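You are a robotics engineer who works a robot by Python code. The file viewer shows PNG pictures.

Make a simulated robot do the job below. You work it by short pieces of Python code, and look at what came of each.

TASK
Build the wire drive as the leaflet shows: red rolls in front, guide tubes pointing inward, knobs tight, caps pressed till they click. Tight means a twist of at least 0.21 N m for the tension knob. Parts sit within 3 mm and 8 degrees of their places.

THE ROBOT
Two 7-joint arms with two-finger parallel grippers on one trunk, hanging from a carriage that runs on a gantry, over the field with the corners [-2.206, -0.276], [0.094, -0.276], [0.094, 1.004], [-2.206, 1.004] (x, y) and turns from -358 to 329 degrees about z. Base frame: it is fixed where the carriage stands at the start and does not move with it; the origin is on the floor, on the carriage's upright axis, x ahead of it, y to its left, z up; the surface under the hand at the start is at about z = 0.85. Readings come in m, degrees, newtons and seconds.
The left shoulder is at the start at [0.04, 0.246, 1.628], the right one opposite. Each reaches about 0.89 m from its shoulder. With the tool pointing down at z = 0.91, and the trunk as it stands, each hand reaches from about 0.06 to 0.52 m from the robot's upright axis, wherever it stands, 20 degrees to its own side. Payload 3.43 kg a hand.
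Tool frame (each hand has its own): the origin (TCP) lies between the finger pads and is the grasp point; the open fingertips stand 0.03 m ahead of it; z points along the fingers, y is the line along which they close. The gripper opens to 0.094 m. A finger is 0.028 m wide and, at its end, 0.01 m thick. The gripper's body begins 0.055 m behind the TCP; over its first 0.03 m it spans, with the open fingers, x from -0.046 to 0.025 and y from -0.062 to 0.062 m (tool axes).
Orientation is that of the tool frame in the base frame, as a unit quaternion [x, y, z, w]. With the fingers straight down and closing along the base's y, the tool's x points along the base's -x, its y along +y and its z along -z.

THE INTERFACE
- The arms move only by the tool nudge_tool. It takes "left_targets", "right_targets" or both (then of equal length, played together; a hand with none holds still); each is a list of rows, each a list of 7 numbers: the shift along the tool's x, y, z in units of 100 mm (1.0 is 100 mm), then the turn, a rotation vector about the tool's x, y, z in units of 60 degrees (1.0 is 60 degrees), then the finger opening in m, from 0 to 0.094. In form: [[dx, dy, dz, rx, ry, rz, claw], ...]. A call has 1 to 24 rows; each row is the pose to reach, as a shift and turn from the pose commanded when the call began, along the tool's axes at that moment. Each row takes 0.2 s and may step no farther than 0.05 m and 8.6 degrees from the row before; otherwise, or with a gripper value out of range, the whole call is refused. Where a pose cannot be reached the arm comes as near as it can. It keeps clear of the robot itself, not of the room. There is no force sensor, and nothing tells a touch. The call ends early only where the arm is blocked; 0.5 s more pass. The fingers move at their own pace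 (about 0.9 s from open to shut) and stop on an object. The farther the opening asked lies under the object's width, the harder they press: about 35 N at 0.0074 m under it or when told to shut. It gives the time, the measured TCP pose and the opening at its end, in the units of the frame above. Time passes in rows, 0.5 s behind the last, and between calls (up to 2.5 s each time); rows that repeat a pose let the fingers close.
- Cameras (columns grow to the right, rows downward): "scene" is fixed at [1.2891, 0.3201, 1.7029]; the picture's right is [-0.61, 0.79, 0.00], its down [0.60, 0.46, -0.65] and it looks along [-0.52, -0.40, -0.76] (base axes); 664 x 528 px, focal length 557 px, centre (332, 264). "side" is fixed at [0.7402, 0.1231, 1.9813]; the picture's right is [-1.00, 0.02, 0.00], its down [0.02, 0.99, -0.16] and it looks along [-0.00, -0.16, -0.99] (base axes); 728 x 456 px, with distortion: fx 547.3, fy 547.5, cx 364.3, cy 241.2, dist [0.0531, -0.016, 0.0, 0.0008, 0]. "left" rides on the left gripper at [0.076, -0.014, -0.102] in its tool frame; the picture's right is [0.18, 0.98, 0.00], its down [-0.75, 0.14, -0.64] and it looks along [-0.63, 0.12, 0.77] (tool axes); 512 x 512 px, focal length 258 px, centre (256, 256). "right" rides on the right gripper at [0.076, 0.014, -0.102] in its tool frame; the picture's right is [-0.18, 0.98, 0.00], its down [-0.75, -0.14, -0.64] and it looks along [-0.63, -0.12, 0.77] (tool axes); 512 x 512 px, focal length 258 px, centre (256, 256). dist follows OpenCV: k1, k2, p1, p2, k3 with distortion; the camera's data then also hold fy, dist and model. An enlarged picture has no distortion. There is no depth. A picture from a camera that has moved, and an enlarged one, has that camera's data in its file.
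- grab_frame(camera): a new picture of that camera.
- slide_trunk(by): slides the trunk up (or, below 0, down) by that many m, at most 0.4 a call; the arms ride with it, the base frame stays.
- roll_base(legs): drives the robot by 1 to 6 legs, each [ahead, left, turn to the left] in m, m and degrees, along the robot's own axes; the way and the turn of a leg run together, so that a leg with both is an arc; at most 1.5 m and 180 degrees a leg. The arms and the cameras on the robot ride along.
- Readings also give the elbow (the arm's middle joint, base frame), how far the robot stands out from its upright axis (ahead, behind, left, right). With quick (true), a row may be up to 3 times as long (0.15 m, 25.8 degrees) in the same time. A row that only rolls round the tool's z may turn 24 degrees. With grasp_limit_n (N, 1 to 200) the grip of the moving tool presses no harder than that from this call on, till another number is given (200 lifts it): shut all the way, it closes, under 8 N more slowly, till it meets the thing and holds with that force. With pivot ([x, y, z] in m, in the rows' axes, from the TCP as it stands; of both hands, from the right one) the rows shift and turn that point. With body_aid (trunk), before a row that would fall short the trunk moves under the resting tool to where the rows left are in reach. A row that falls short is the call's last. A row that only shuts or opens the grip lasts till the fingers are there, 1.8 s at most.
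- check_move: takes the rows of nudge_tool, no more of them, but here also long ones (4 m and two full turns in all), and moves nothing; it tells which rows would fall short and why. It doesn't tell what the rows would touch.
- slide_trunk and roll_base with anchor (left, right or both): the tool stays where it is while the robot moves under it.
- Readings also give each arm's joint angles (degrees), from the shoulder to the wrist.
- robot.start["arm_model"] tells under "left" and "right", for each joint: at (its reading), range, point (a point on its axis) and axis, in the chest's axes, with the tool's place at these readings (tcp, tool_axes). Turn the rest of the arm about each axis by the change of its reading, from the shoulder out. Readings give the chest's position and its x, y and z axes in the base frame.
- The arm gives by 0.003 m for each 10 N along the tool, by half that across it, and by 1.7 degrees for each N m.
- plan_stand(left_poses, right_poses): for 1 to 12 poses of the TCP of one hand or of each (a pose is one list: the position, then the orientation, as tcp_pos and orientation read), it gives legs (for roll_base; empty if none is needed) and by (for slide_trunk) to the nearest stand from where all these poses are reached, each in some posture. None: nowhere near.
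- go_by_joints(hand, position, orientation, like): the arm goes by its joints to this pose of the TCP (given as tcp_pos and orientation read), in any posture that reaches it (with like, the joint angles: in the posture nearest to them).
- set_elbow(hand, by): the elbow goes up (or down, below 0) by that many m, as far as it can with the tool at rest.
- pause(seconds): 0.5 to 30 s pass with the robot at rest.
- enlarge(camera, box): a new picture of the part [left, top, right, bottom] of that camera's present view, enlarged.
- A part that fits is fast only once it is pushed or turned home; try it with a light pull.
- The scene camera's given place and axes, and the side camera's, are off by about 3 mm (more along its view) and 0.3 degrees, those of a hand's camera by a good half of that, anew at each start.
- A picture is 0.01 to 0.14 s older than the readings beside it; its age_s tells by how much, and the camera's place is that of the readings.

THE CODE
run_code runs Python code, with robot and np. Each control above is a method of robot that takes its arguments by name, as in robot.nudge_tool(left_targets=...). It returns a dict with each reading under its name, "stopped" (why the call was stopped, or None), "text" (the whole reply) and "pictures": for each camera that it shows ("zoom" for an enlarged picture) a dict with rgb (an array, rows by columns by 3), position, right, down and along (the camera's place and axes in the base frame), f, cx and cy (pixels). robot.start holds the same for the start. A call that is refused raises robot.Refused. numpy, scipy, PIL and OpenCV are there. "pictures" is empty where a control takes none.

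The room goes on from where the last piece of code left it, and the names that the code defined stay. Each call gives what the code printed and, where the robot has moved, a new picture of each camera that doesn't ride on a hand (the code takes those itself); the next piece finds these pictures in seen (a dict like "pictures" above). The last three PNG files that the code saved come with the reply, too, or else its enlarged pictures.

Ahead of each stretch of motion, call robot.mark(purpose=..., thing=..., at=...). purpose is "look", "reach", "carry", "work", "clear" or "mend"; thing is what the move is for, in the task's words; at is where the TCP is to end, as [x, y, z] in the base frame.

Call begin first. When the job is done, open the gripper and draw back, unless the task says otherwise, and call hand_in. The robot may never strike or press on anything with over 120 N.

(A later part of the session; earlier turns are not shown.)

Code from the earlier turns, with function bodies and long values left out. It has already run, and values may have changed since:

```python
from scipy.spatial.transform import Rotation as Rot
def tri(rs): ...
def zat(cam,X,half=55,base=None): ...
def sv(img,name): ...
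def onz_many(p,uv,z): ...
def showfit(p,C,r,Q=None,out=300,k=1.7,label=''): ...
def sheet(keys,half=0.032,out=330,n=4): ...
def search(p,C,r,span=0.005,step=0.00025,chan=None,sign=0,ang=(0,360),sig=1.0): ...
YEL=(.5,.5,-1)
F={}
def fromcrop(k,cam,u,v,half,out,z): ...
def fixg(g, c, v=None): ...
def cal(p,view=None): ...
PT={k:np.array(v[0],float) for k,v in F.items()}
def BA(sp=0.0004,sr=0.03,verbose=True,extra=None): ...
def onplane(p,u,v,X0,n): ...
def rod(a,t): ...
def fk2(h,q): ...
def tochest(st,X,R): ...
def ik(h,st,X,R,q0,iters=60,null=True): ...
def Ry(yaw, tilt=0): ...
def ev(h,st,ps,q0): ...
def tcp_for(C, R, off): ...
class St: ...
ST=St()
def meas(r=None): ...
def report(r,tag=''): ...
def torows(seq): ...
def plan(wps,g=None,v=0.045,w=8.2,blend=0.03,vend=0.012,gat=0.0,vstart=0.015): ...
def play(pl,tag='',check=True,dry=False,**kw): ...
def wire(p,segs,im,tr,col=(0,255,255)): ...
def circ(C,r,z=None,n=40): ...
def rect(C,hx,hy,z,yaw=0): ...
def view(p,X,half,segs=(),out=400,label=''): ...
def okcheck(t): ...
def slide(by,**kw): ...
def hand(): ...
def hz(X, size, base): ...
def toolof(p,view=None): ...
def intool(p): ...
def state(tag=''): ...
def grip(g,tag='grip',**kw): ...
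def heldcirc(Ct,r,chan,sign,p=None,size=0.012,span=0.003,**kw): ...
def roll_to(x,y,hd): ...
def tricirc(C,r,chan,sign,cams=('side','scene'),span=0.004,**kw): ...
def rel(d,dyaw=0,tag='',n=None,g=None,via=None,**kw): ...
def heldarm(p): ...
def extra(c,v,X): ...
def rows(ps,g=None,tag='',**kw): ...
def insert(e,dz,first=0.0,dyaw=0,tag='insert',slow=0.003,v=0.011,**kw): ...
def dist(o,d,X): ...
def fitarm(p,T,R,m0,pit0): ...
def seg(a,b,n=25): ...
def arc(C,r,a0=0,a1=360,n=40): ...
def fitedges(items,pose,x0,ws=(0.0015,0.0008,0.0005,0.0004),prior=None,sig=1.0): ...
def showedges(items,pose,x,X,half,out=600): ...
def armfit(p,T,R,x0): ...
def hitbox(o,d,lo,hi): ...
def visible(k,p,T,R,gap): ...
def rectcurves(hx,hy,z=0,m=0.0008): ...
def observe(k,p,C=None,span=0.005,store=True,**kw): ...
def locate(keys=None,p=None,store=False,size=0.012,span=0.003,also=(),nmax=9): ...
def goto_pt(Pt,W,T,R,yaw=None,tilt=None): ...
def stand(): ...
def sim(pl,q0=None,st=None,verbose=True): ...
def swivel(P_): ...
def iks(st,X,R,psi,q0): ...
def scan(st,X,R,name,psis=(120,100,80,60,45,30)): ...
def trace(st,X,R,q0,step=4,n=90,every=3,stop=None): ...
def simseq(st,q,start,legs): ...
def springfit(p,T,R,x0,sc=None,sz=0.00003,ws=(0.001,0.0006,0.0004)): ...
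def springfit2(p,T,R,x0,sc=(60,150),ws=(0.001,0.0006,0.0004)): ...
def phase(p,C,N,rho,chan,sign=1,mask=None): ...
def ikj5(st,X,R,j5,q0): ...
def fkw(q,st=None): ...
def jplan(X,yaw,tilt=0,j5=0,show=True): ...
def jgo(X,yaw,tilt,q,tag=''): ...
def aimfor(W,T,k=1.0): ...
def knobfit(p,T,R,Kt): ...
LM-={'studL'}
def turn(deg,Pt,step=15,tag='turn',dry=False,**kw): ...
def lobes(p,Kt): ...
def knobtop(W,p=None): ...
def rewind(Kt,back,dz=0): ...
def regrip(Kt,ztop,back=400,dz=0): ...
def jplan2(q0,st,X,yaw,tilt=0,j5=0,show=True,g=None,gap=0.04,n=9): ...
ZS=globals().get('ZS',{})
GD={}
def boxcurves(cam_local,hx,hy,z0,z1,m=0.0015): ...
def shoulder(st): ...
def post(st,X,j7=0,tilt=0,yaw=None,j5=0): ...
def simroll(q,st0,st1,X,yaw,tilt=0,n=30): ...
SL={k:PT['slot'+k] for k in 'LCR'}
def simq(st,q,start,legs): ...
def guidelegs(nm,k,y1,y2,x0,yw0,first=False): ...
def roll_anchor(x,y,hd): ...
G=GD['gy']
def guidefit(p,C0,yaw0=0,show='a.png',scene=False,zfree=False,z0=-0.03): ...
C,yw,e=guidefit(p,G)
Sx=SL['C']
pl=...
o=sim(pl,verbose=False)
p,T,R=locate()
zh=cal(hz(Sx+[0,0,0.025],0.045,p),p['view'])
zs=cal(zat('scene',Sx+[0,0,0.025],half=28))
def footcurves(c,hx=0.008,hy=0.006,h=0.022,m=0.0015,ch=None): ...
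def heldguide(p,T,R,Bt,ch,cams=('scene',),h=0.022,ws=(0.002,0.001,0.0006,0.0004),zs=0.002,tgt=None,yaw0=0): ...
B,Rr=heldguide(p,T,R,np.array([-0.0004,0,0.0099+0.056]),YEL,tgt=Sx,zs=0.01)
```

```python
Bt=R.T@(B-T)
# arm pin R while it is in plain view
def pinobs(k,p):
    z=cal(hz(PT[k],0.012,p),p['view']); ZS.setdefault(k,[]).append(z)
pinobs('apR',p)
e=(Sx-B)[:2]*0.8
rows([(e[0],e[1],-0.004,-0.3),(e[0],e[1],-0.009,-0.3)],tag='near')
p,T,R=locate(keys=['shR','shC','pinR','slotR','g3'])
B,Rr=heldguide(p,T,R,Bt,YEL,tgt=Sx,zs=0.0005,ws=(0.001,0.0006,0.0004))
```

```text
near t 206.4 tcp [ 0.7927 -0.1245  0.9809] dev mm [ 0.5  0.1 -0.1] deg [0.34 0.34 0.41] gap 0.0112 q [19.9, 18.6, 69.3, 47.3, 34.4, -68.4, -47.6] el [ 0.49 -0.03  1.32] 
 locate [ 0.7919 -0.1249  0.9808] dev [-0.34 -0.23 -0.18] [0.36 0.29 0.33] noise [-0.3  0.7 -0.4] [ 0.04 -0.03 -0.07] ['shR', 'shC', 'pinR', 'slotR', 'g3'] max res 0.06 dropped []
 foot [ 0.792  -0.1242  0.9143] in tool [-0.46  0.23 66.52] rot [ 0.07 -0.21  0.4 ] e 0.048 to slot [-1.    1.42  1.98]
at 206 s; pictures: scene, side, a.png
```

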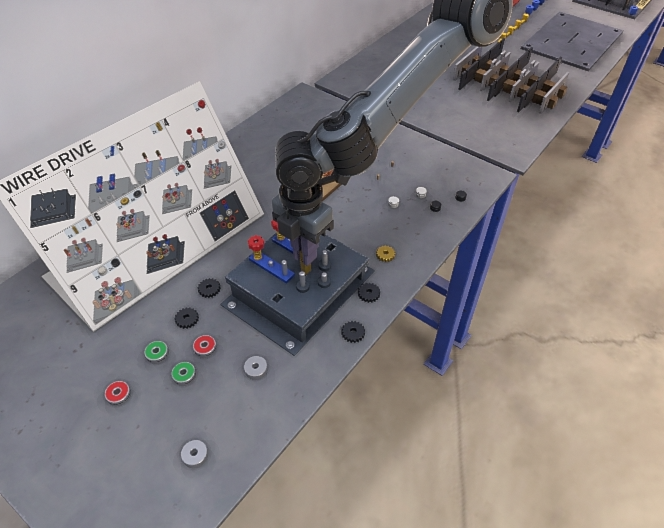

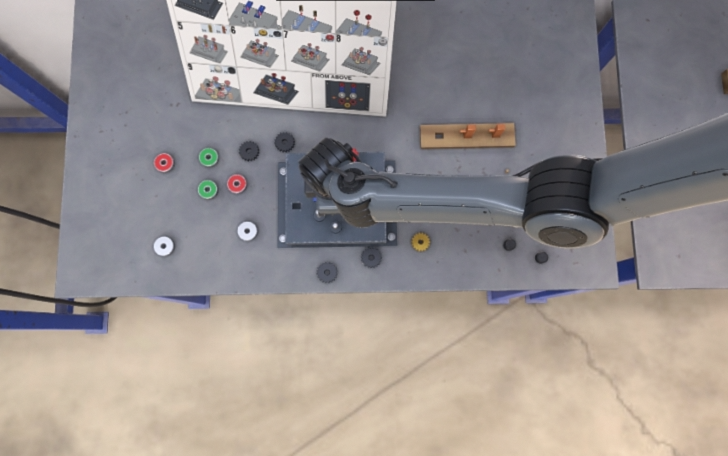

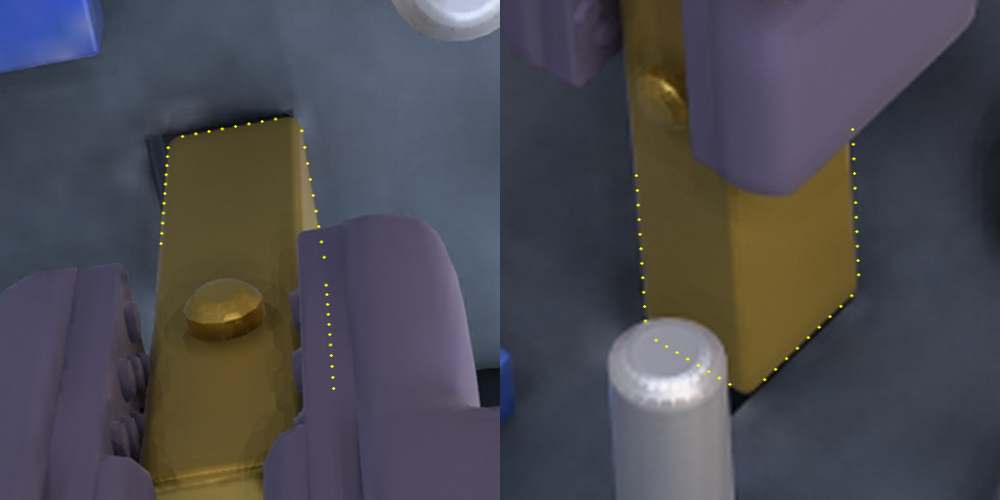

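```python
e=(Sx-B)[:2]*0.95
rows([(e[0],e[1],0,-0.3),(e[0],e[1],-0.002,-0.3),(e[0],e[1],-0.006,-0.3)],tag='enter')
p,T,R=locate(keys=['shR','shC','pinR','slotR','g3']); print(((T+R@Bt)-Sx)*1000)
zh=cal(hz(Sx+[0,0,0.01],0.025,p),p['view']); zs=cal(zat('scene',Sx+[0,0,0.01],half=24))
sv(np.hstack([view(zh,Sx+[0,0,0.008],0.022,[],500),view(zs,Sx+[0,0,0.008],0.022,[],500)]),'a.png')
```

```text
enter t 207.5 tcp [ 0.7932 -0.1263  0.9754] dev mm [ 0.1 -0.3  0.4] deg [0.46 0.23 0.03] gap 0.0112 q [20.2, 19.1, 70.2, 45.6, 33.4, -67.1, -46.9] el [ 0.49 -0.03  1.32] 
 locate [ 0.7923 -0.1268  0.9756] dev [-0.86 -0.77  0.58] [0.42 0.16 0.08] noise [ 0.  -0.1 -0.5] [ 0.08 -0.04 -0.06] ['shR', 'shC', 'pinR', 'slotR', 'g3'] max res 0.06 dropped []
[-0.4166 -0.3524 -3.1809]
at 207 s; pictures: scene, side, a.png
```

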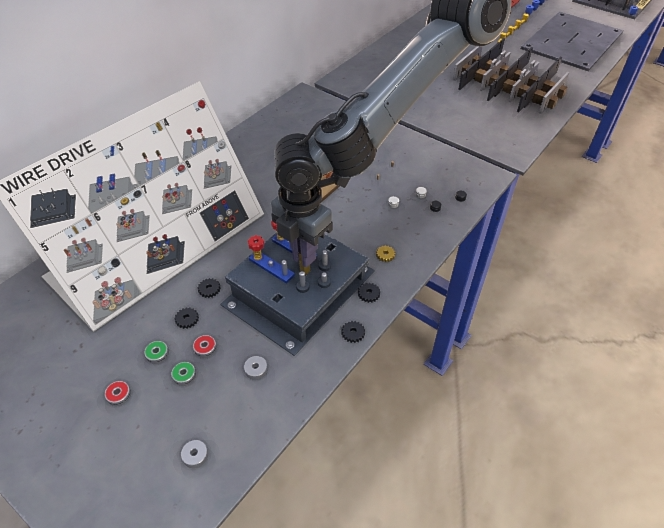

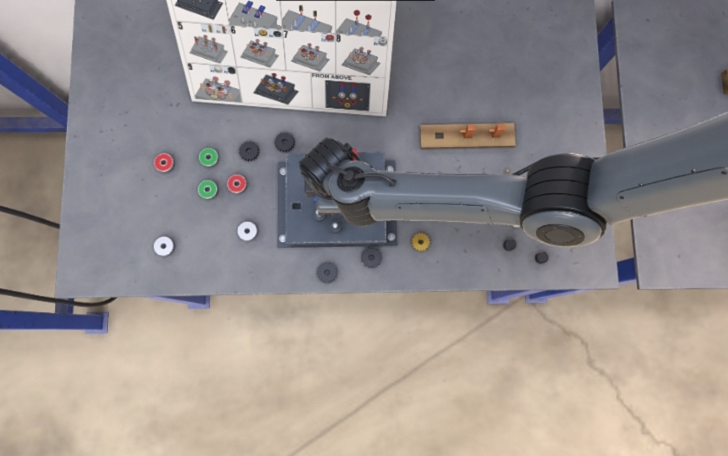

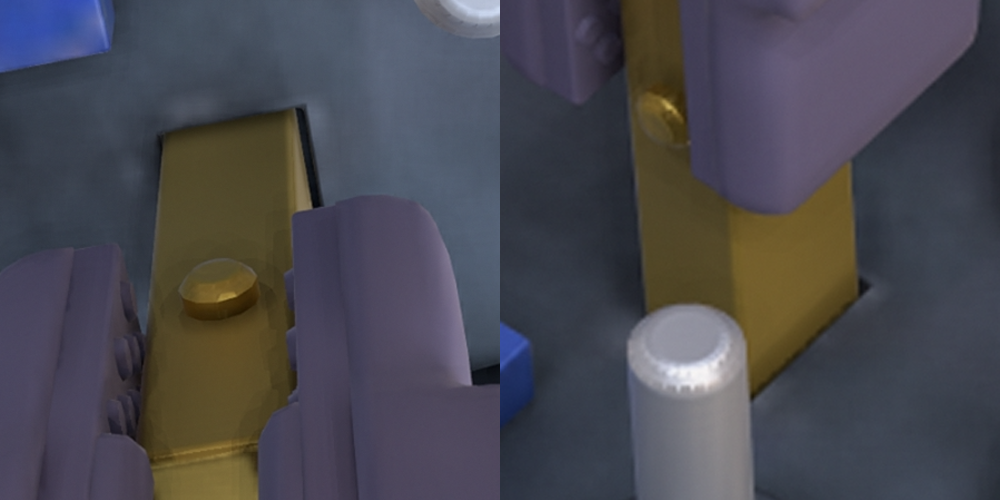

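```python
rows([(0.0003,0.0003,-0.004),(0.0003,0.0003,-0.0085)],tag='seat')
p,T,R=locate(keys=['shR','shC','pinR','slotR','g3']); print(((T+R@Bt)-Sx)*1000)
zh=cal(hz(Sx+[0,0,0.02],0.035,p),p['view']); zs=cal(zat('scene',Sx+[0,0,0.02],half=24))
C=T+R@Bt; top=C+[0,0,0.0566]
sv(np.hstack([view(zh,Sx+[0,0,0.025],0.03,[rect(top,.008,.006,top[2])],500),view(zs,Sx+[0,0,0.025],0.03,[rect(top,.008,.006,top[2])],500)]),'a.png')
```

```text
seat t 208.5 tcp [ 0.7938 -0.1264  0.9676] dev mm [ 0.4 -0.7  1.1] deg [0.23 0.23 0.14] gap 0.0112 q [20.6, 20.0, 70.8, 42.9, 32.1, -65.1, -45.9] el [ 0.49 -0.03  1.32] 
 locate [ 0.7932 -0.1265  0.9679] dev [-0.28 -0.86  1.38] [0.3  0.16 0.13] noise [-0.9  0.  -0.5] [0.1  0.01 0.01] ['shR', 'shC', 'pinR', 'slotR', 'g3'] max res 0.06 dropped []
[  0.4683  -0.28   -10.8802]
at 208 s; pictures: scene, side, a.png
```

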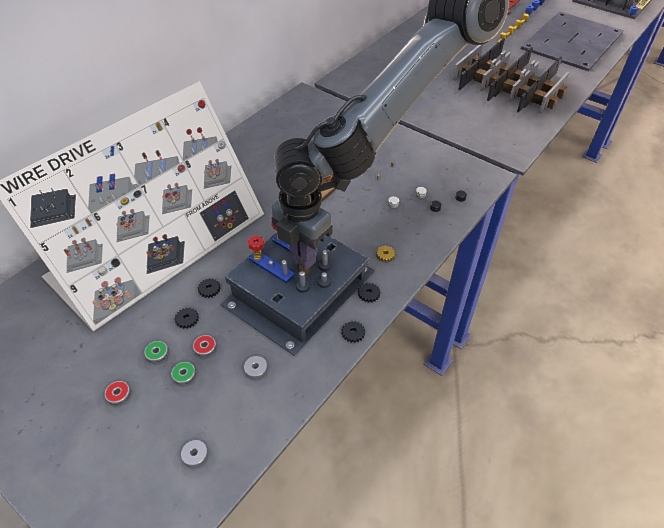

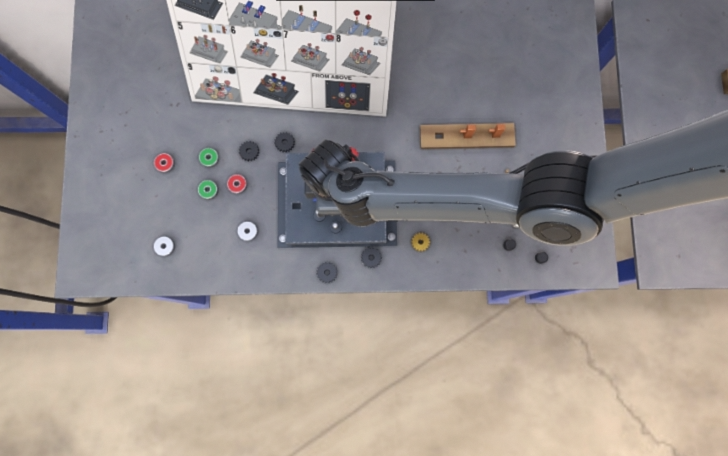

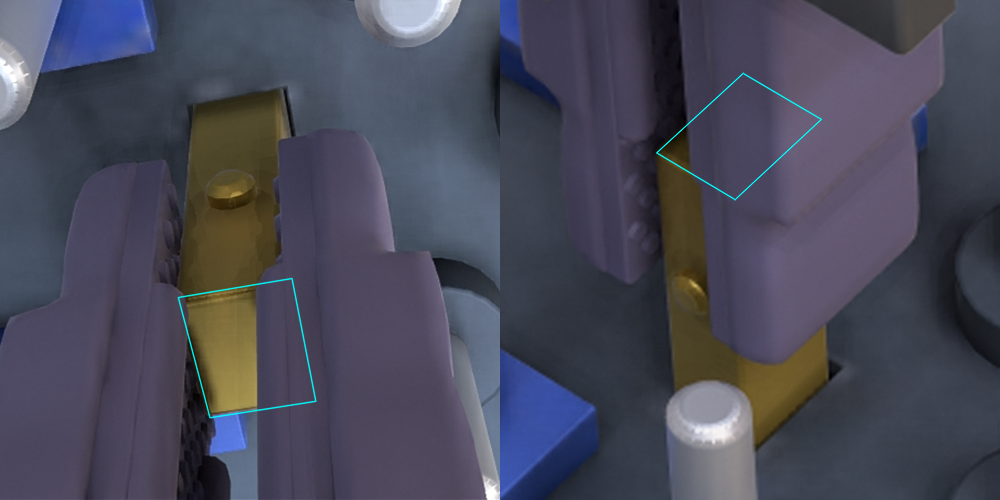

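```python
Sr=SL['R']; z=cal(hz(Sr,0.014,p),p['view'])
z['rgb']=np.clip((z['rgb']/255.)**0.5*300,0,255).astype(np.uint8)
sv(np.hstack([view(z,Sr,0.014,[rect(Sr,.0086,.0066,Sr[2]-d)],450,str(d)) for d in (0.010,0.012,0.014)]),'a.png')
```

```text
at 208 s; pictures: a.png
```

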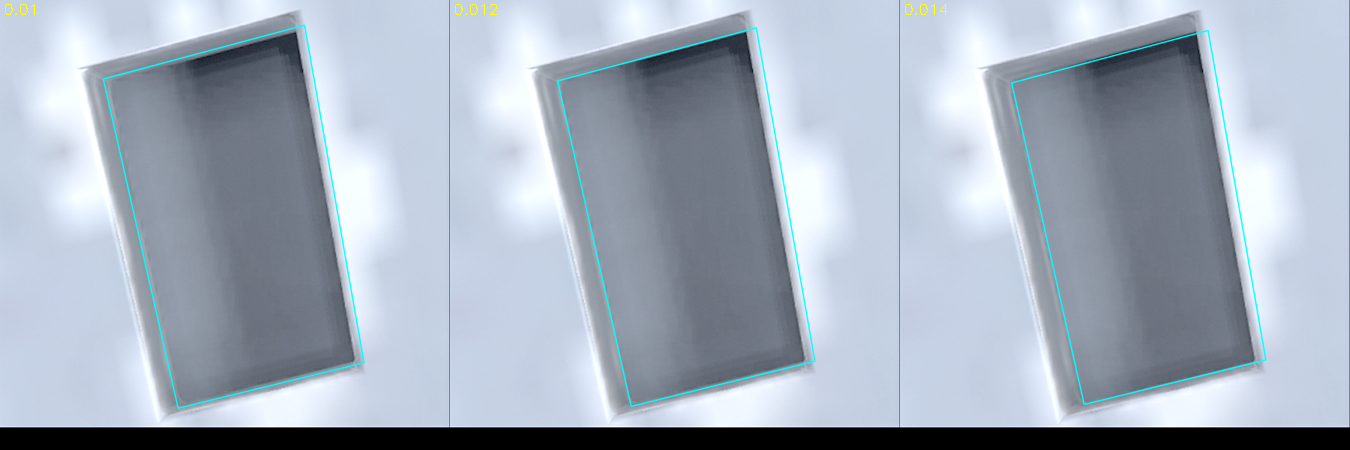

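```python
rows([(0,0.0002,-0.003)],tag='home')
p,T,R=locate(keys=['shR','shC','pinR','slotR','g3']); print(((T+R@Bt)-Sx)*1000)
zh=cal(hz(Sx+[0,0,0.02],0.035,p),p['view']); zs=cal(zat('scene',Sx+[0,0,0.02],half=24))
C=T+R@Bt; top=C+[0,0,0.0566]
sv(np.hstack([view(zh,Sx+[0,0,0.025],0.03,[rect(top,.008,.006,top[2])],500),view(zs,Sx+[0,0,0.025],0.03,[rect(top,.008,.006,top[2])],500)]),'a.png')
```

```text
home t 208.9 tcp [ 0.7941 -0.1265  0.9676] dev mm [ 0.7 -1.   4.1] deg [0.23 0.34 0.26] gap 0.0112 q [20.7, 20.3, 70.7, 42.3, 32.1, -65.1, -45.7] el [ 0.5  -0.03  1.32] 
 locate [ 0.7934 -0.1265  0.9678] dev [-0.02 -1.05  4.29] [0.26 0.35 0.14] noise [ 0.2 -0.1 -0.5] [ 0.01 -0.06 -0.06] ['shR', 'shC', 'pinR', 'slotR', 'g3'] max res 0.06 dropped []
[  0.5136  -0.3125 -10.9758]
at 209 s; pictures: scene, side, a.png
```

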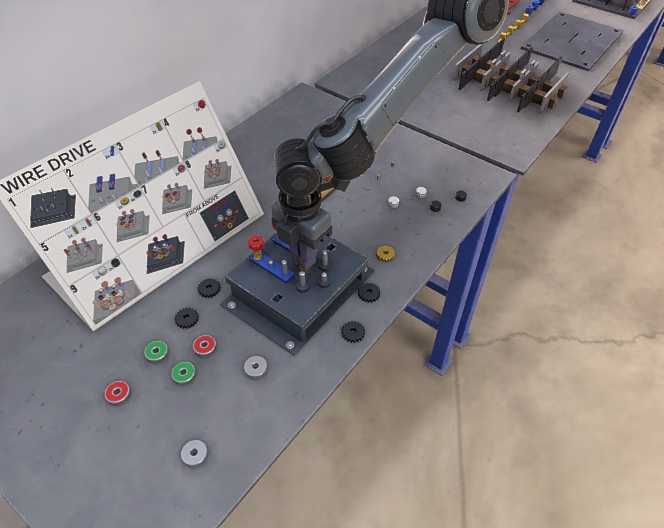

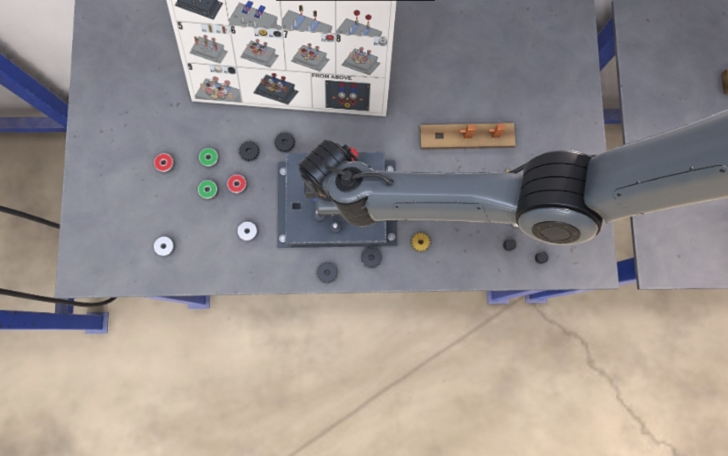

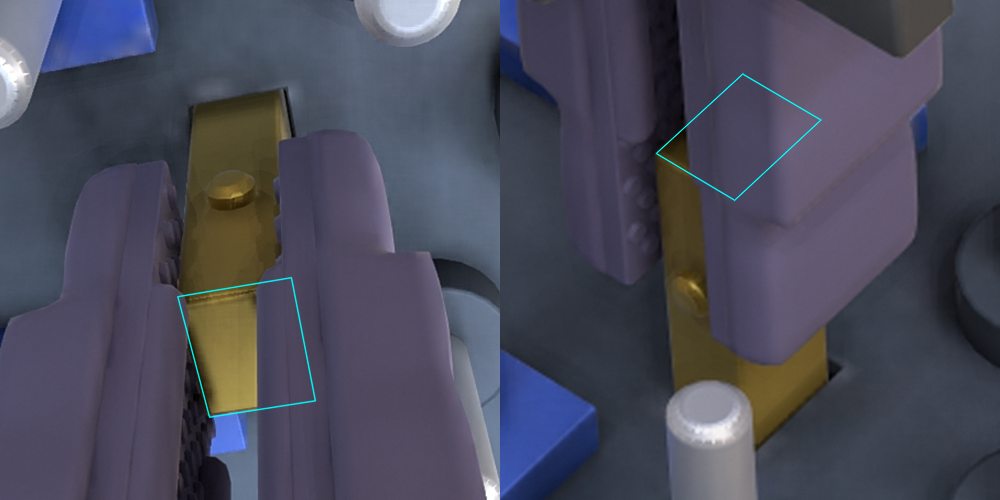

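```python
Sl=SL['L']; z=cal(zat('scene',Sl,half=14))
z['rgb']=np.clip((z['rgb']/255.)**0.6*500,0,255).astype(np.uint8)
sv(np.hstack([view(z,Sl,0.013,[],450)]+[view(z,Sl,0.013,[rect(Sl,.0086,.0066,Sl[2]-d),rect(Sl,.0086,.0066,Sl[2])],450,str(d)) for d in (0.011,0.013)]),'a.png')
```

```text
at 209 s; pictures: a.png
```

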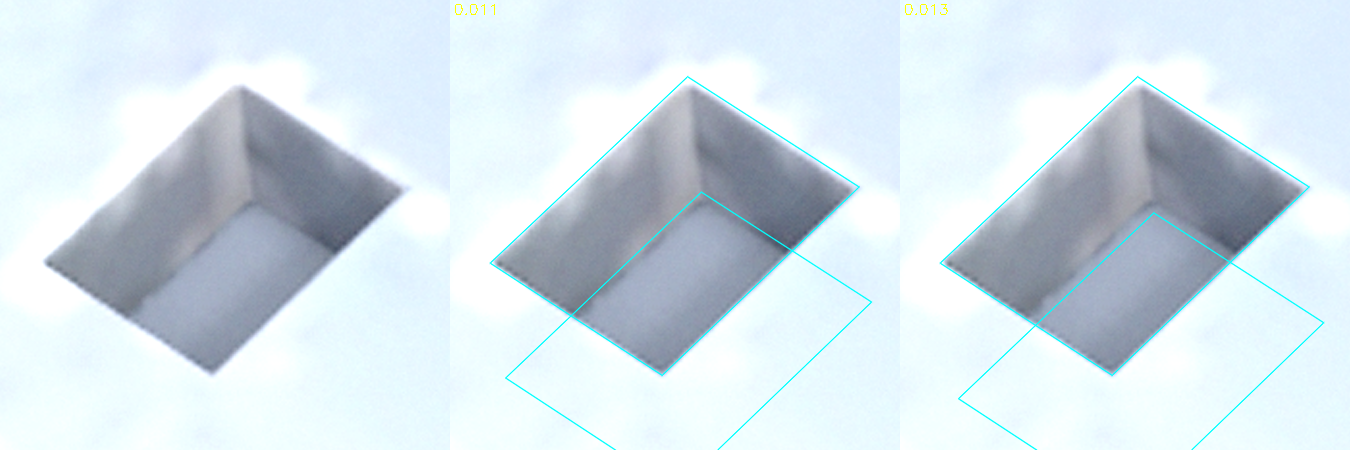

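```python
robot.mark(purpose='clear',thing='yellow centre guide',at=[float(ST.X[0]),float(ST.X[1]),1.01])
grip(0.030)
G=GD['go1']
robot.mark(purpose='reach',thing='orange outer guide',at=[float(G[0]),float(G[1]),0.918])
pl=plan([(ST.X[0],ST.X[1],1.015,0,0),(0.68,-0.16,1.012,0,0),(G[0],G[1],0.985,-0.5,0),(G[0],G[1],0.950,-0.5,0)],blend=[0.015,0.04,0.03])
o=sim(pl,verbose=False); print(len(pl),o[-1][0].round(0),min(a[2] for a in o),any(a[4] for a in o))
play(pl,'over go1')
p=hand(); T,R=toolof(p); C,yw,e=guidefit(p,G); print(C,yw,e,'rel',(C-T)*1000, 'dev',(T+G-C-ST.X)*1000)
```

```text
grip t 210.0 tcp [ 0.7943 -0.1282  0.9641] dev mm [ 0.9 -2.7  0.6] deg [ 0.34 -0.12  0.14] gap 0.0305 q [20.6, 20.1, 71.3, 42.1, 31.4, -64.2, -45.6] el [ 0.5  -0.03  1.32] 
11 [  9.  -6. 108.  83.  24. -73. -76.] 14.418909410957372 False
over go1 t 212.5 tcp [ 0.5123 -0.2886  0.9487] dev mm [-0.8 -2.5 -1.3] deg [ 0.57 -0.    0.16] gap 0.0305 q [8.8, -5.7, 109.2, 82.5, 22.2, -73.4, -75.4] el [ 0.33 -0.01  1.27] 
[ 0.5126 -0.2864  0.9074] -2.8831536830611593 0.08718077720000517 rel [  0.3046   2.3293 -41.1382] dev [-0.3046 -2.3293 -1.4129]
at 212 s; pictures: scene, side, a.png
```

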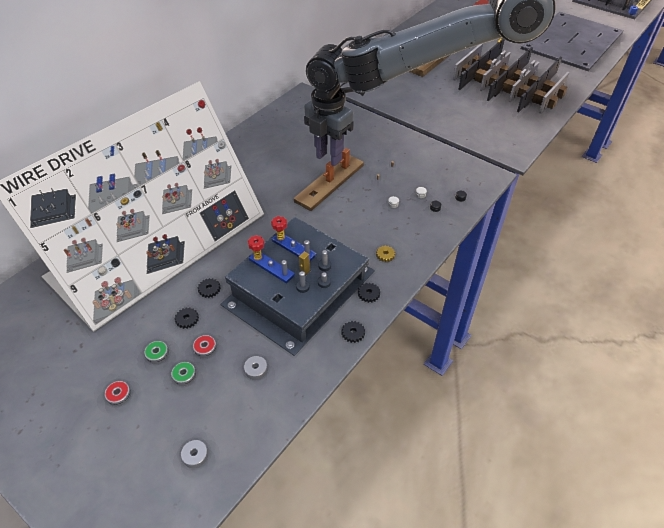

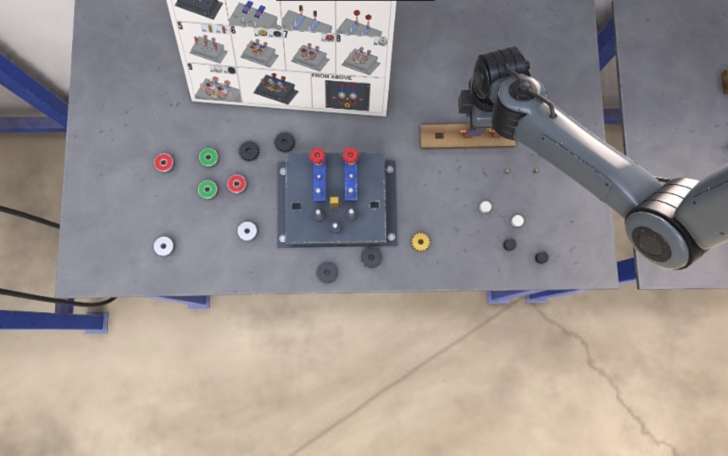

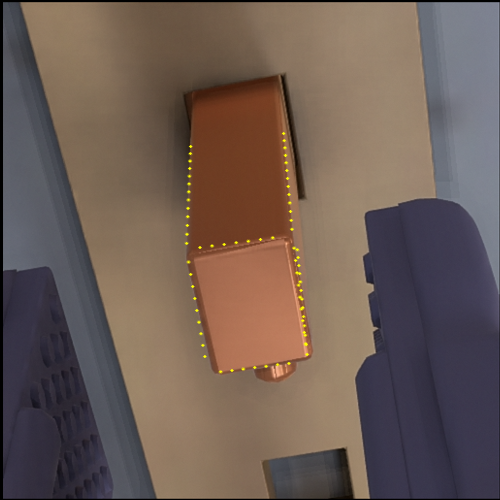

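```python
ST.R=Rot.from_rotvec(np.radians([0.33,0.08,0])).as_matrix()@ST.R; ST.X=ST.X+[-0.0002,-0.0008,0]
play(plan([(G[0],G[1]+0.0005,0.9184,-0.5,0)]),'at go1')
p=hand(); T,R=toolof(p); C,yw,e=guidefit(p,G); print(C,yw,e,'rel',R.T@(C-T)*1000)
```

```text
at go1 t 213.3 tcp [ 0.5135 -0.2875  0.9176] dev mm [ 0.4 -1.9 -0.8] deg [-0.23  0.    0.16] gap 0.0305 q [9.2, -3.7, 111.1, 75.4, 19.6, -67.3, -74.4] el [ 0.34 -0.01  1.27] 
[ 0.5128 -0.2852  0.9074] -3.2451232843829647 0.07881706275819148 rel [-0.5002  1.3344 10.2985]
at 213 s; pictures: scene, side, a.png
```

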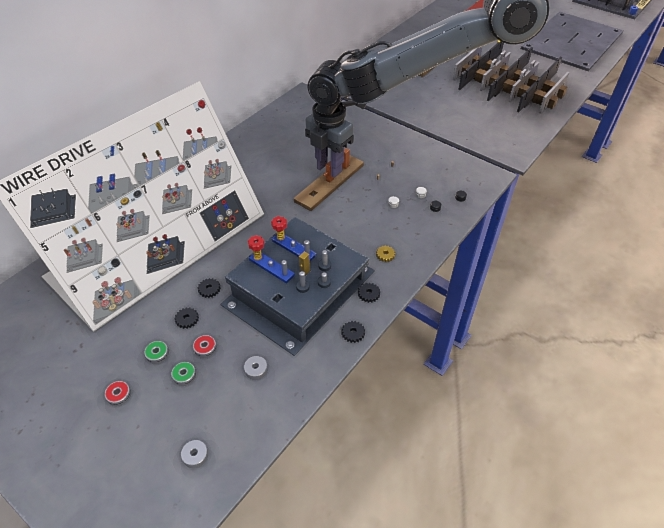

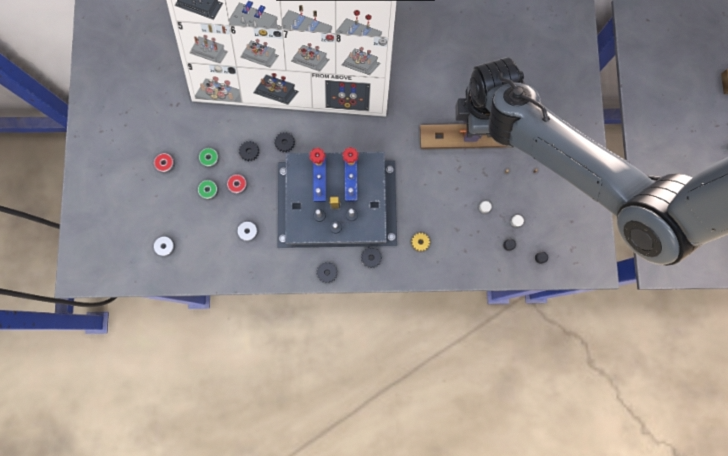

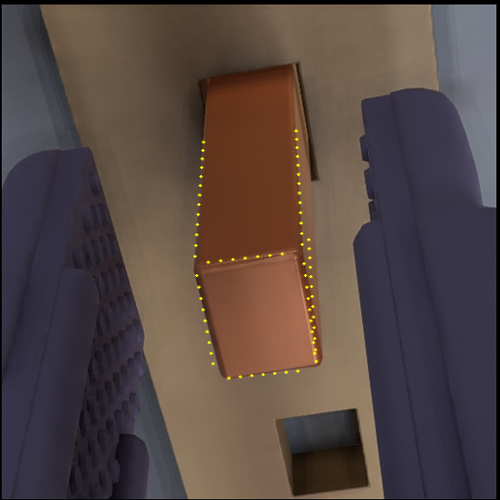

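```python
def shiftgrip(d,g,tag='grip',**kw):
    P=np.r_[ST.X+np.array(d),ST.yaw,ST.tilt]; return play([(P,ST.g),(P,g)],tag,check=False,**kw)
shiftgrip([0,0.0013,0],0.006)
Sx=SL['R']
robot.mark(purpose='carry',thing='orange outer guide',at=[float(Sx[0]),float(Sx[1]),0.968])
pl=plan([(ST.X[0],ST.X[1],0.965,-0.5,0),(0.64,-0.16,1.008,0,0),(Sx[0],Sx[1],1.012,0,0),(Sx[0],Sx[1],0.988,0,0)],blend=[0.022,0.03,0.015],vstart=0.008)
o=sim(pl,verbose=False); print(len(pl),o[-1][0].round(0),min(a[2] for a in o),any(a[4] for a in o))
play(pl,'over slotR')
LM.discard('slotR'); LM.add('knobL')
PT['knobR']=np.array([0.761,-0.2137,0.9663]); F['knobR']=[PT['knobR'].copy(),0.0054,None,0]; LM.add('knobR')
p,T,R=locate()
ORG=(1,0,-1)
B,Rr=heldguide(p,T,R,np.array([-0.0005,0,0.0103+0.0566]),ORG,tgt=Sx,zs=0.002)
```

```text
grip t 214.4 tcp [ 0.5135 -0.2857  0.9166] dev mm [ 0.4 -1.4 -1.8] deg [-0.23  0.    0.16] gap 0.0111 q [9.3, -4.0, 111.0, 75.7, 19.7, -67.3, -74.3] el [ 0.34 -0.02  1.27] 
9 [ 13.   5.  69.  70.  43. -75. -56.] 14.303914683549937 False
over slotR t 216.7 tcp [ 0.7161 -0.1251  0.9886] dev mm [1.  0.5 0.6] deg [-0.11  0.    0.11] gap 0.011 q [12.4, 4.9, 68.9, 69.9, 42.5, -75.1, -55.5] el [ 0.4  -0.01  1.28] 
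 locate [ 0.7158 -0.1264  0.9886] dev [ 0.65 -0.77  0.62] [-0.19 -0.02  0.04] noise [-0.7 -0.3  0.9] [-0.02 -0.04 -0.03] ['knobR', 'shC', 'g3'] max res 0.13 dropped []
 foot [ 0.7163 -0.1267  0.9221] in tool [-0.5  -0.09 66.5 ] rot [-0.2   0.64  0.11] e 0.028 to slot [ 1.18 -1.09  9.81]
at 217 s; pictures: scene, side, a.png
```

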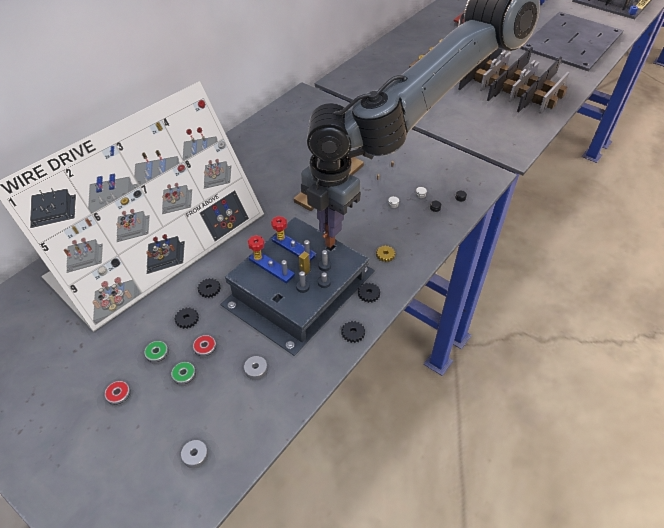

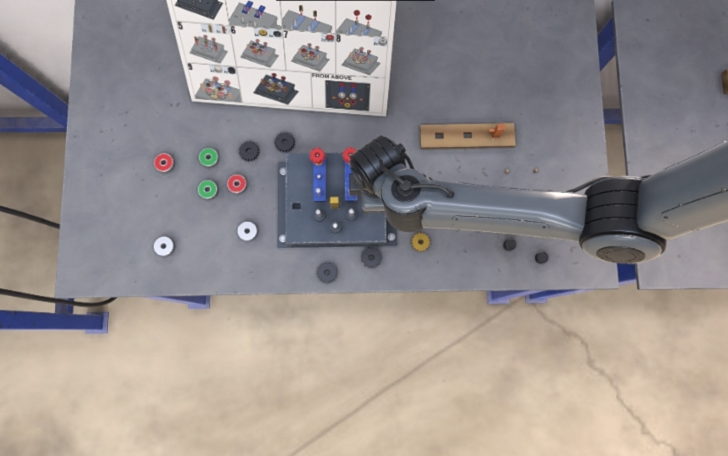

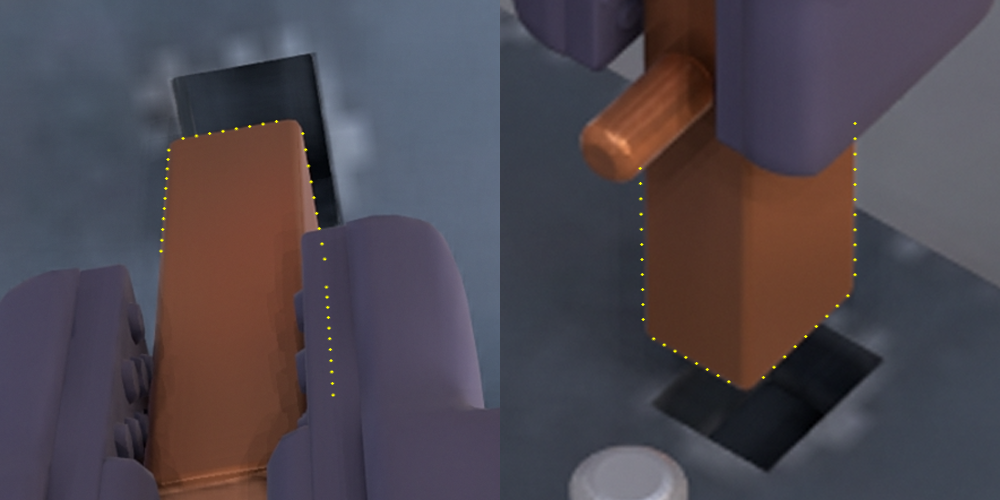

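```python
Bt=R.T@(B-T)
e=np.array([-0.00075,0.0006])
rows([(e[0],e[1],-0.0035),(e[0],e[1],-0.0072)],tag='near')
p,T,R=locate()
B,Rr=heldguide(p,T,R,Bt,ORG,tgt=Sx,zs=0.0005,ws=(0.001,0.0006,0.0004))
```

```text
near t 217.3 tcp [ 0.7134 -0.1248  0.9793] dev mm [-1.   0.2 -1.5] deg [-0.11  0.11  0.11] gap 0.011 q [13.0, 4.8, 70.2, 68.5, 41.2, -73.5, -55.2] el [ 0.41 -0.01  1.28] 
 locate [ 0.7146 -0.1252  0.9788] dev [ 0.25 -0.19 -2.05] [-0.14  0.05  0.17] noise [-0.4 -1.5 -1.1] [-0.02  0.01 -0.01] ['g3'] max res 0.01 dropped []
 foot [ 0.7155 -0.1255  0.9114] in tool [-0.98 -0.06 67.33] rot [-1.07 -2.74  1.47] e 0.074 to slot [ 0.42  0.19 -0.89]
at 217 s; pictures: scene, side, a.png
```

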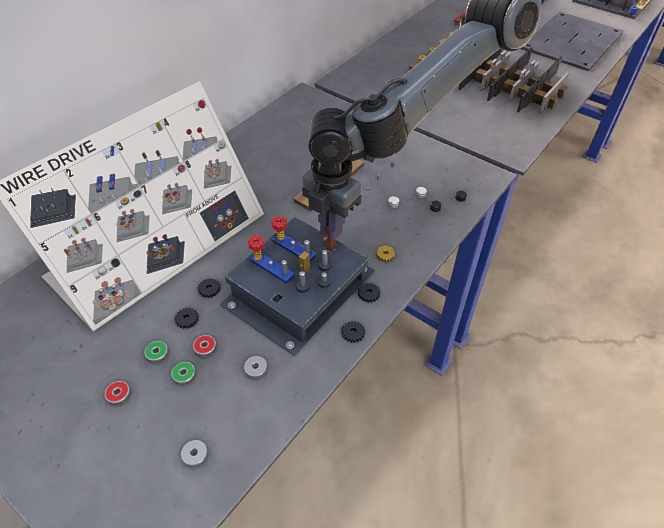

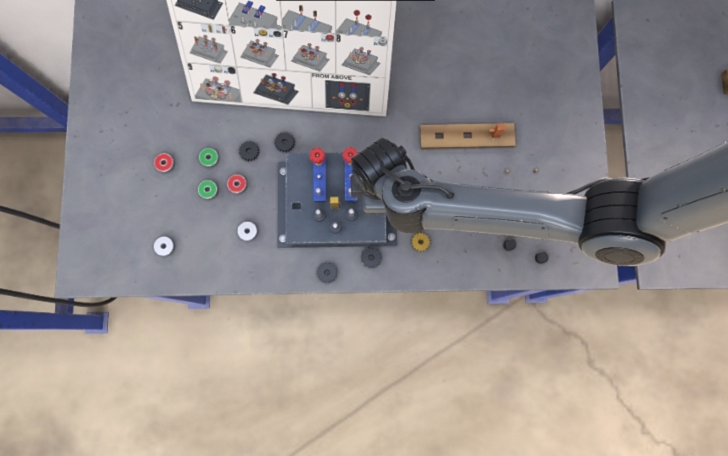

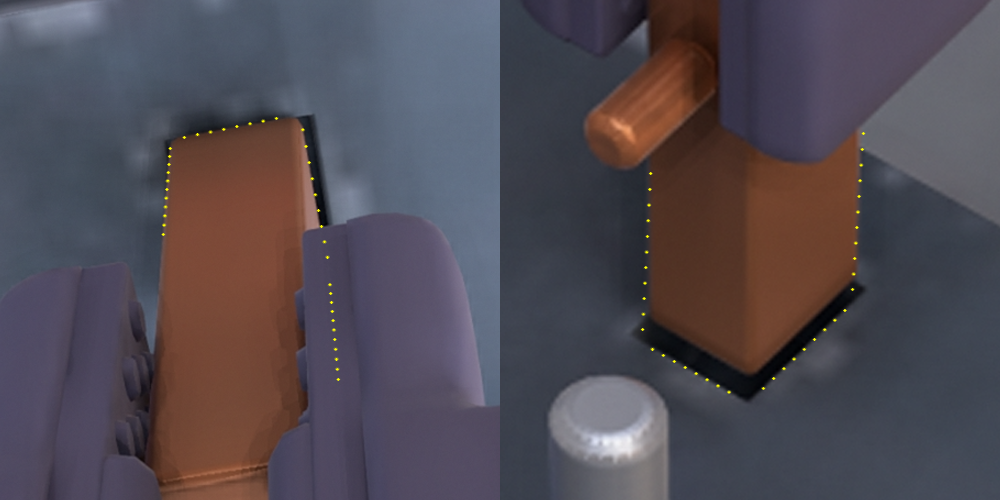

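```python
sv(p['rgb'],'b.png')
p,T,R=locate(keys=['g3','knobR','g4'],p=p)
print((T+R@Bt-Sx)*1000)
B,Rr=heldguide(p,T,R,R.T@(Sx+[-0.0009,0,0.0013]-T),ORG,tgt=Sx,zs=0.002,ws=(0.0008,0.0006,0.0004))
```

```text
locate [ 0.7136 -0.1259  0.9799] dev [-0.75 -0.85 -0.94] [-0.12  0.04  0.16] noise [-1.5 -2.2 -0. ] [ 0.01 -0.   -0.02] ['g3', 'knobR', 'g4'] max res 0.02 dropped []
[-1.0429 -0.4716  1.0445]
 foot [ 0.7141 -0.126   0.9134] in tool [-0.56 -0.   66.41] rot [-0.83 -1.13  1.52] e 0.054 to slot [-0.98 -0.38  1.13]
at 217 s; pictures: b.png, a.png
```

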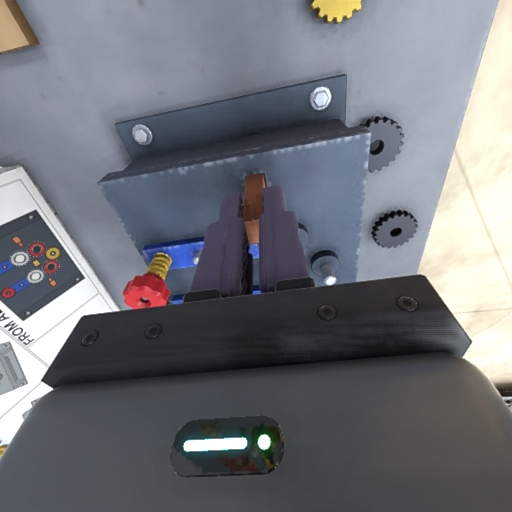

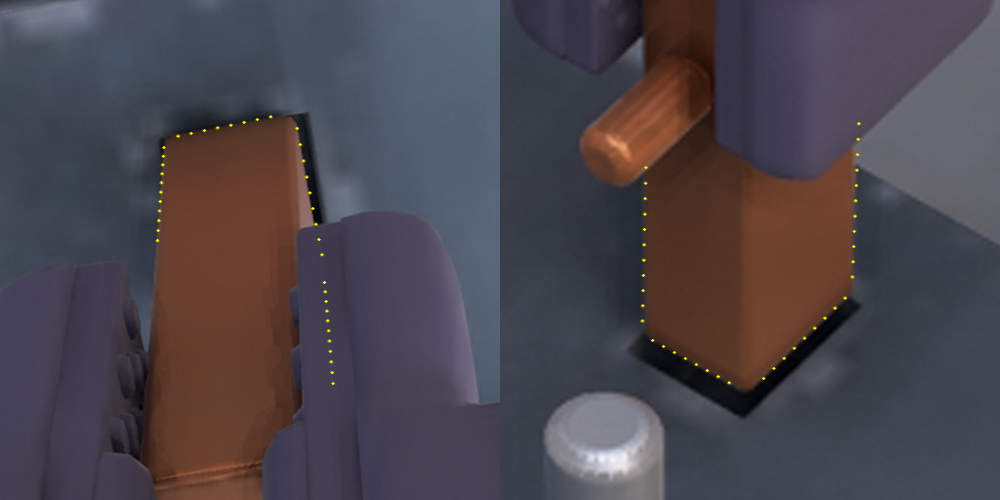

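```python
e=np.array([0.0009,0.0003])
rows([(e[0],e[1],0),(e[0],e[1],-0.002),(e[0],e[1],-0.006)],tag='enter')
p,T,R=locate(keys=['g3','knobR','g4']); print(((T+R@Bt)-Sx)*1000)
def slotshow(p,Sx):
    zh=cal(hz(Sx+[0,0,0.02],0.035,p),p['view']); zs=cal(zat('scene',Sx+[0,0,0.02],half=24))
    C=T+R@Bt; top=C+[0,0,0.0566]
    sv(np.hstack([view(zh,Sx+[0,0,0.02],0.03,[rect(top,.008,.006,top[2])],500),view(zs,Sx+[0,0,0.02],0.03,[rect(top,.008,.006,top[2])],500)]),'a.png')
slotshow(p,Sx)
```

```text
enter t 218.3 tcp [ 0.7142 -0.1251  0.9737] dev mm [-1.1 -0.4 -1.1] deg [-0.11  0.    0.11] gap 0.011 q [13.5, 4.9, 71.1, 67.2, 40.1, -72.2, -54.9] el [ 0.41 -0.01  1.28] 
 locate [ 0.7141 -0.1256  0.974 ] dev [-1.16 -0.82 -0.8 ] [-0.12 -0.03  0.12] noise [-1.2 -0.8 -1. ] [ 0.04 -0.02  0.  ] ['g3', 'knobR', 'g4'] max res 0.05 dropped []
[-0.4784 -0.1477 -4.8156]
at 218 s; pictures: scene, side, a.png
```

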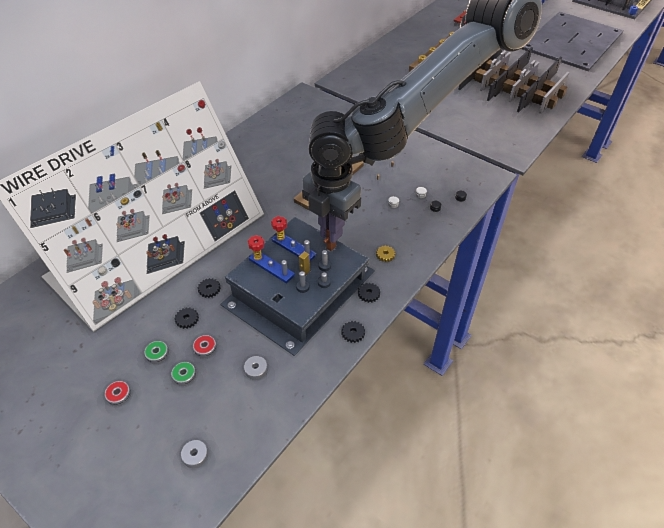

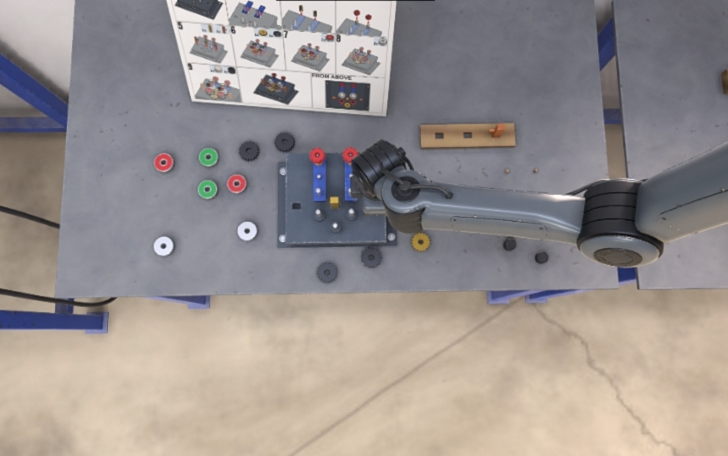

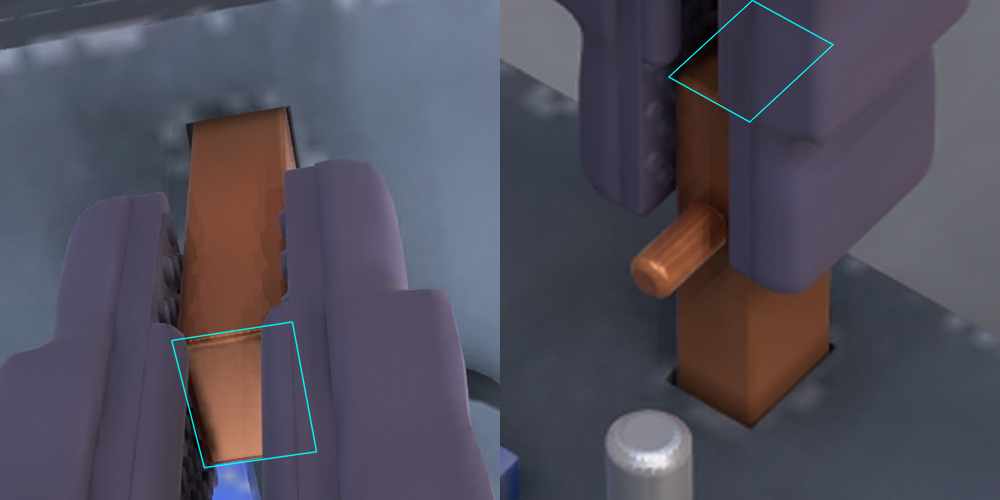

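```python
rows([(0.0004,0.0002,-0.0045),(0.0004,0.0002,-0.0085)],tag='seat')
p,T,R=locate(keys=['g3','knobR','g4']); d=((T+R@Bt)-Sx)*1000; print(d)
slotshow(p,Sx)
if d[2]<-10.6:
    robot.mark(purpose='clear',thing='orange outer guide',at=[float(ST.X[0]),float(ST.X[1]),1.005])
    grip(0.034)
    G=GD['go2']
    robot.mark(purpose='reach',thing='second orange outer guide',at=[float(G[0]),float(G[1]),0.921])
    pl=plan([(ST.X[0],ST.X[1],1.01,0,0),(0.62,-0.18,1.008,-35,0),(G[0],G[1],0.98,-88,0),(G[0],G[1],0.951,-90.5,0)],blend=[0.015,0.04,0.025])
    o=sim(pl,verbose=False); print(len(pl),o[-1][0].round(0),min(a[2] for a in o),any(a[4] for a in o))
    play(pl,'over go2')
    p=hand(); T,R=toolof(p); C,yw,e=guidefit(p,G,show='b.png'); print(C,yw,e,'rel',(C-T)*1000, 'dev',(T+G-C-ST.X)*1000)
    sv(p['rgb'],'c.png')
```

```text
seat t 219.0 tcp [ 0.7169 -0.1258  0.9662] dev mm [ 1.2 -1.3 -0.1] deg [0.   0.11 0.23] gap 0.011 q [14.1, 5.4, 72.1, 65.3, 38.9, -71.0, -54.4] el [ 0.41 -0.01  1.29] 
 locate [ 0.7149 -0.1261  0.9695] dev [-0.8  -1.57  3.24] [-0.04  0.23  0.09] noise [-0.2 -1.7  0.5] [-0.06  0.01  0.03] ['knobR', 'g4'] max res 0.02 dropped [('g3', np.float64(0.35))]
[-0.0162 -0.6077 -9.2752]
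at 219 s; pictures: scene, side, a.png
```

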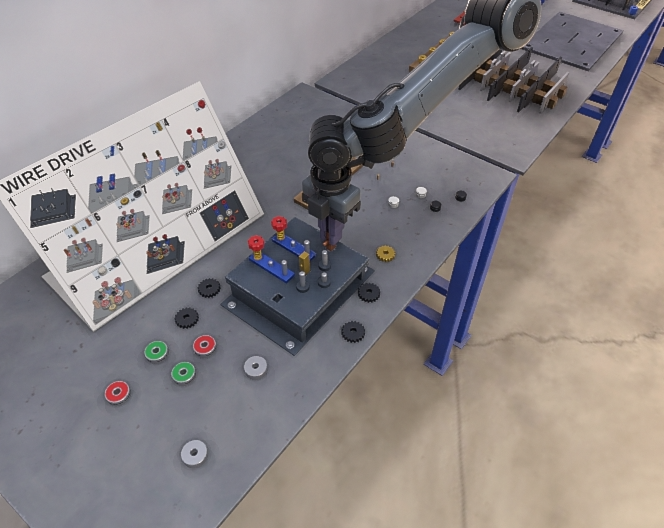

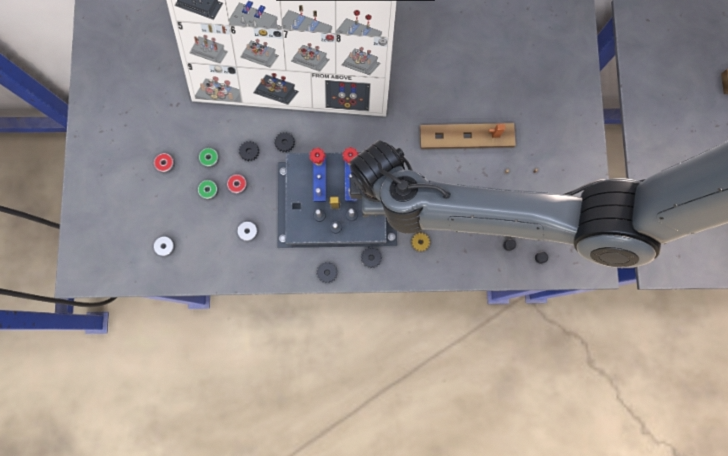

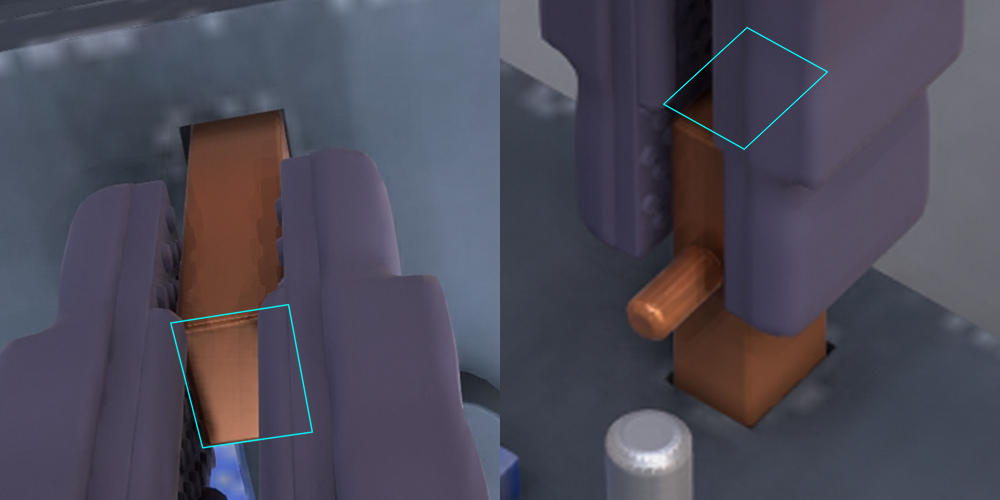

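```python
zs=cal(zat('scene',Sx+[0,0,0.04],half=16))
sv(np.hstack([view(zs,Sx+[0.004,0,0.04],0.016,[rect(Sx,.008,.006,z_)],450,str(z_)) for z_ in (0.9565,0.958,0.9595)]),'a.png')
p,T,R=locate(keys=['g3','knobR'],p=p); print(((T+R@Bt)-Sx)*1000)
```

```text
locate [ 0.7146 -0.1259  0.9694] dev [-1.02 -1.33  3.09] [-0.12  0.26  0.1 ] noise [-0.4 -1.3  0.4] [-0.13  0.04  0.04] ['g3', 'knobR'] max res 0.02 dropped []
[-0.2714 -0.4567 -9.4256]
at 219 s; pictures: a.png
```

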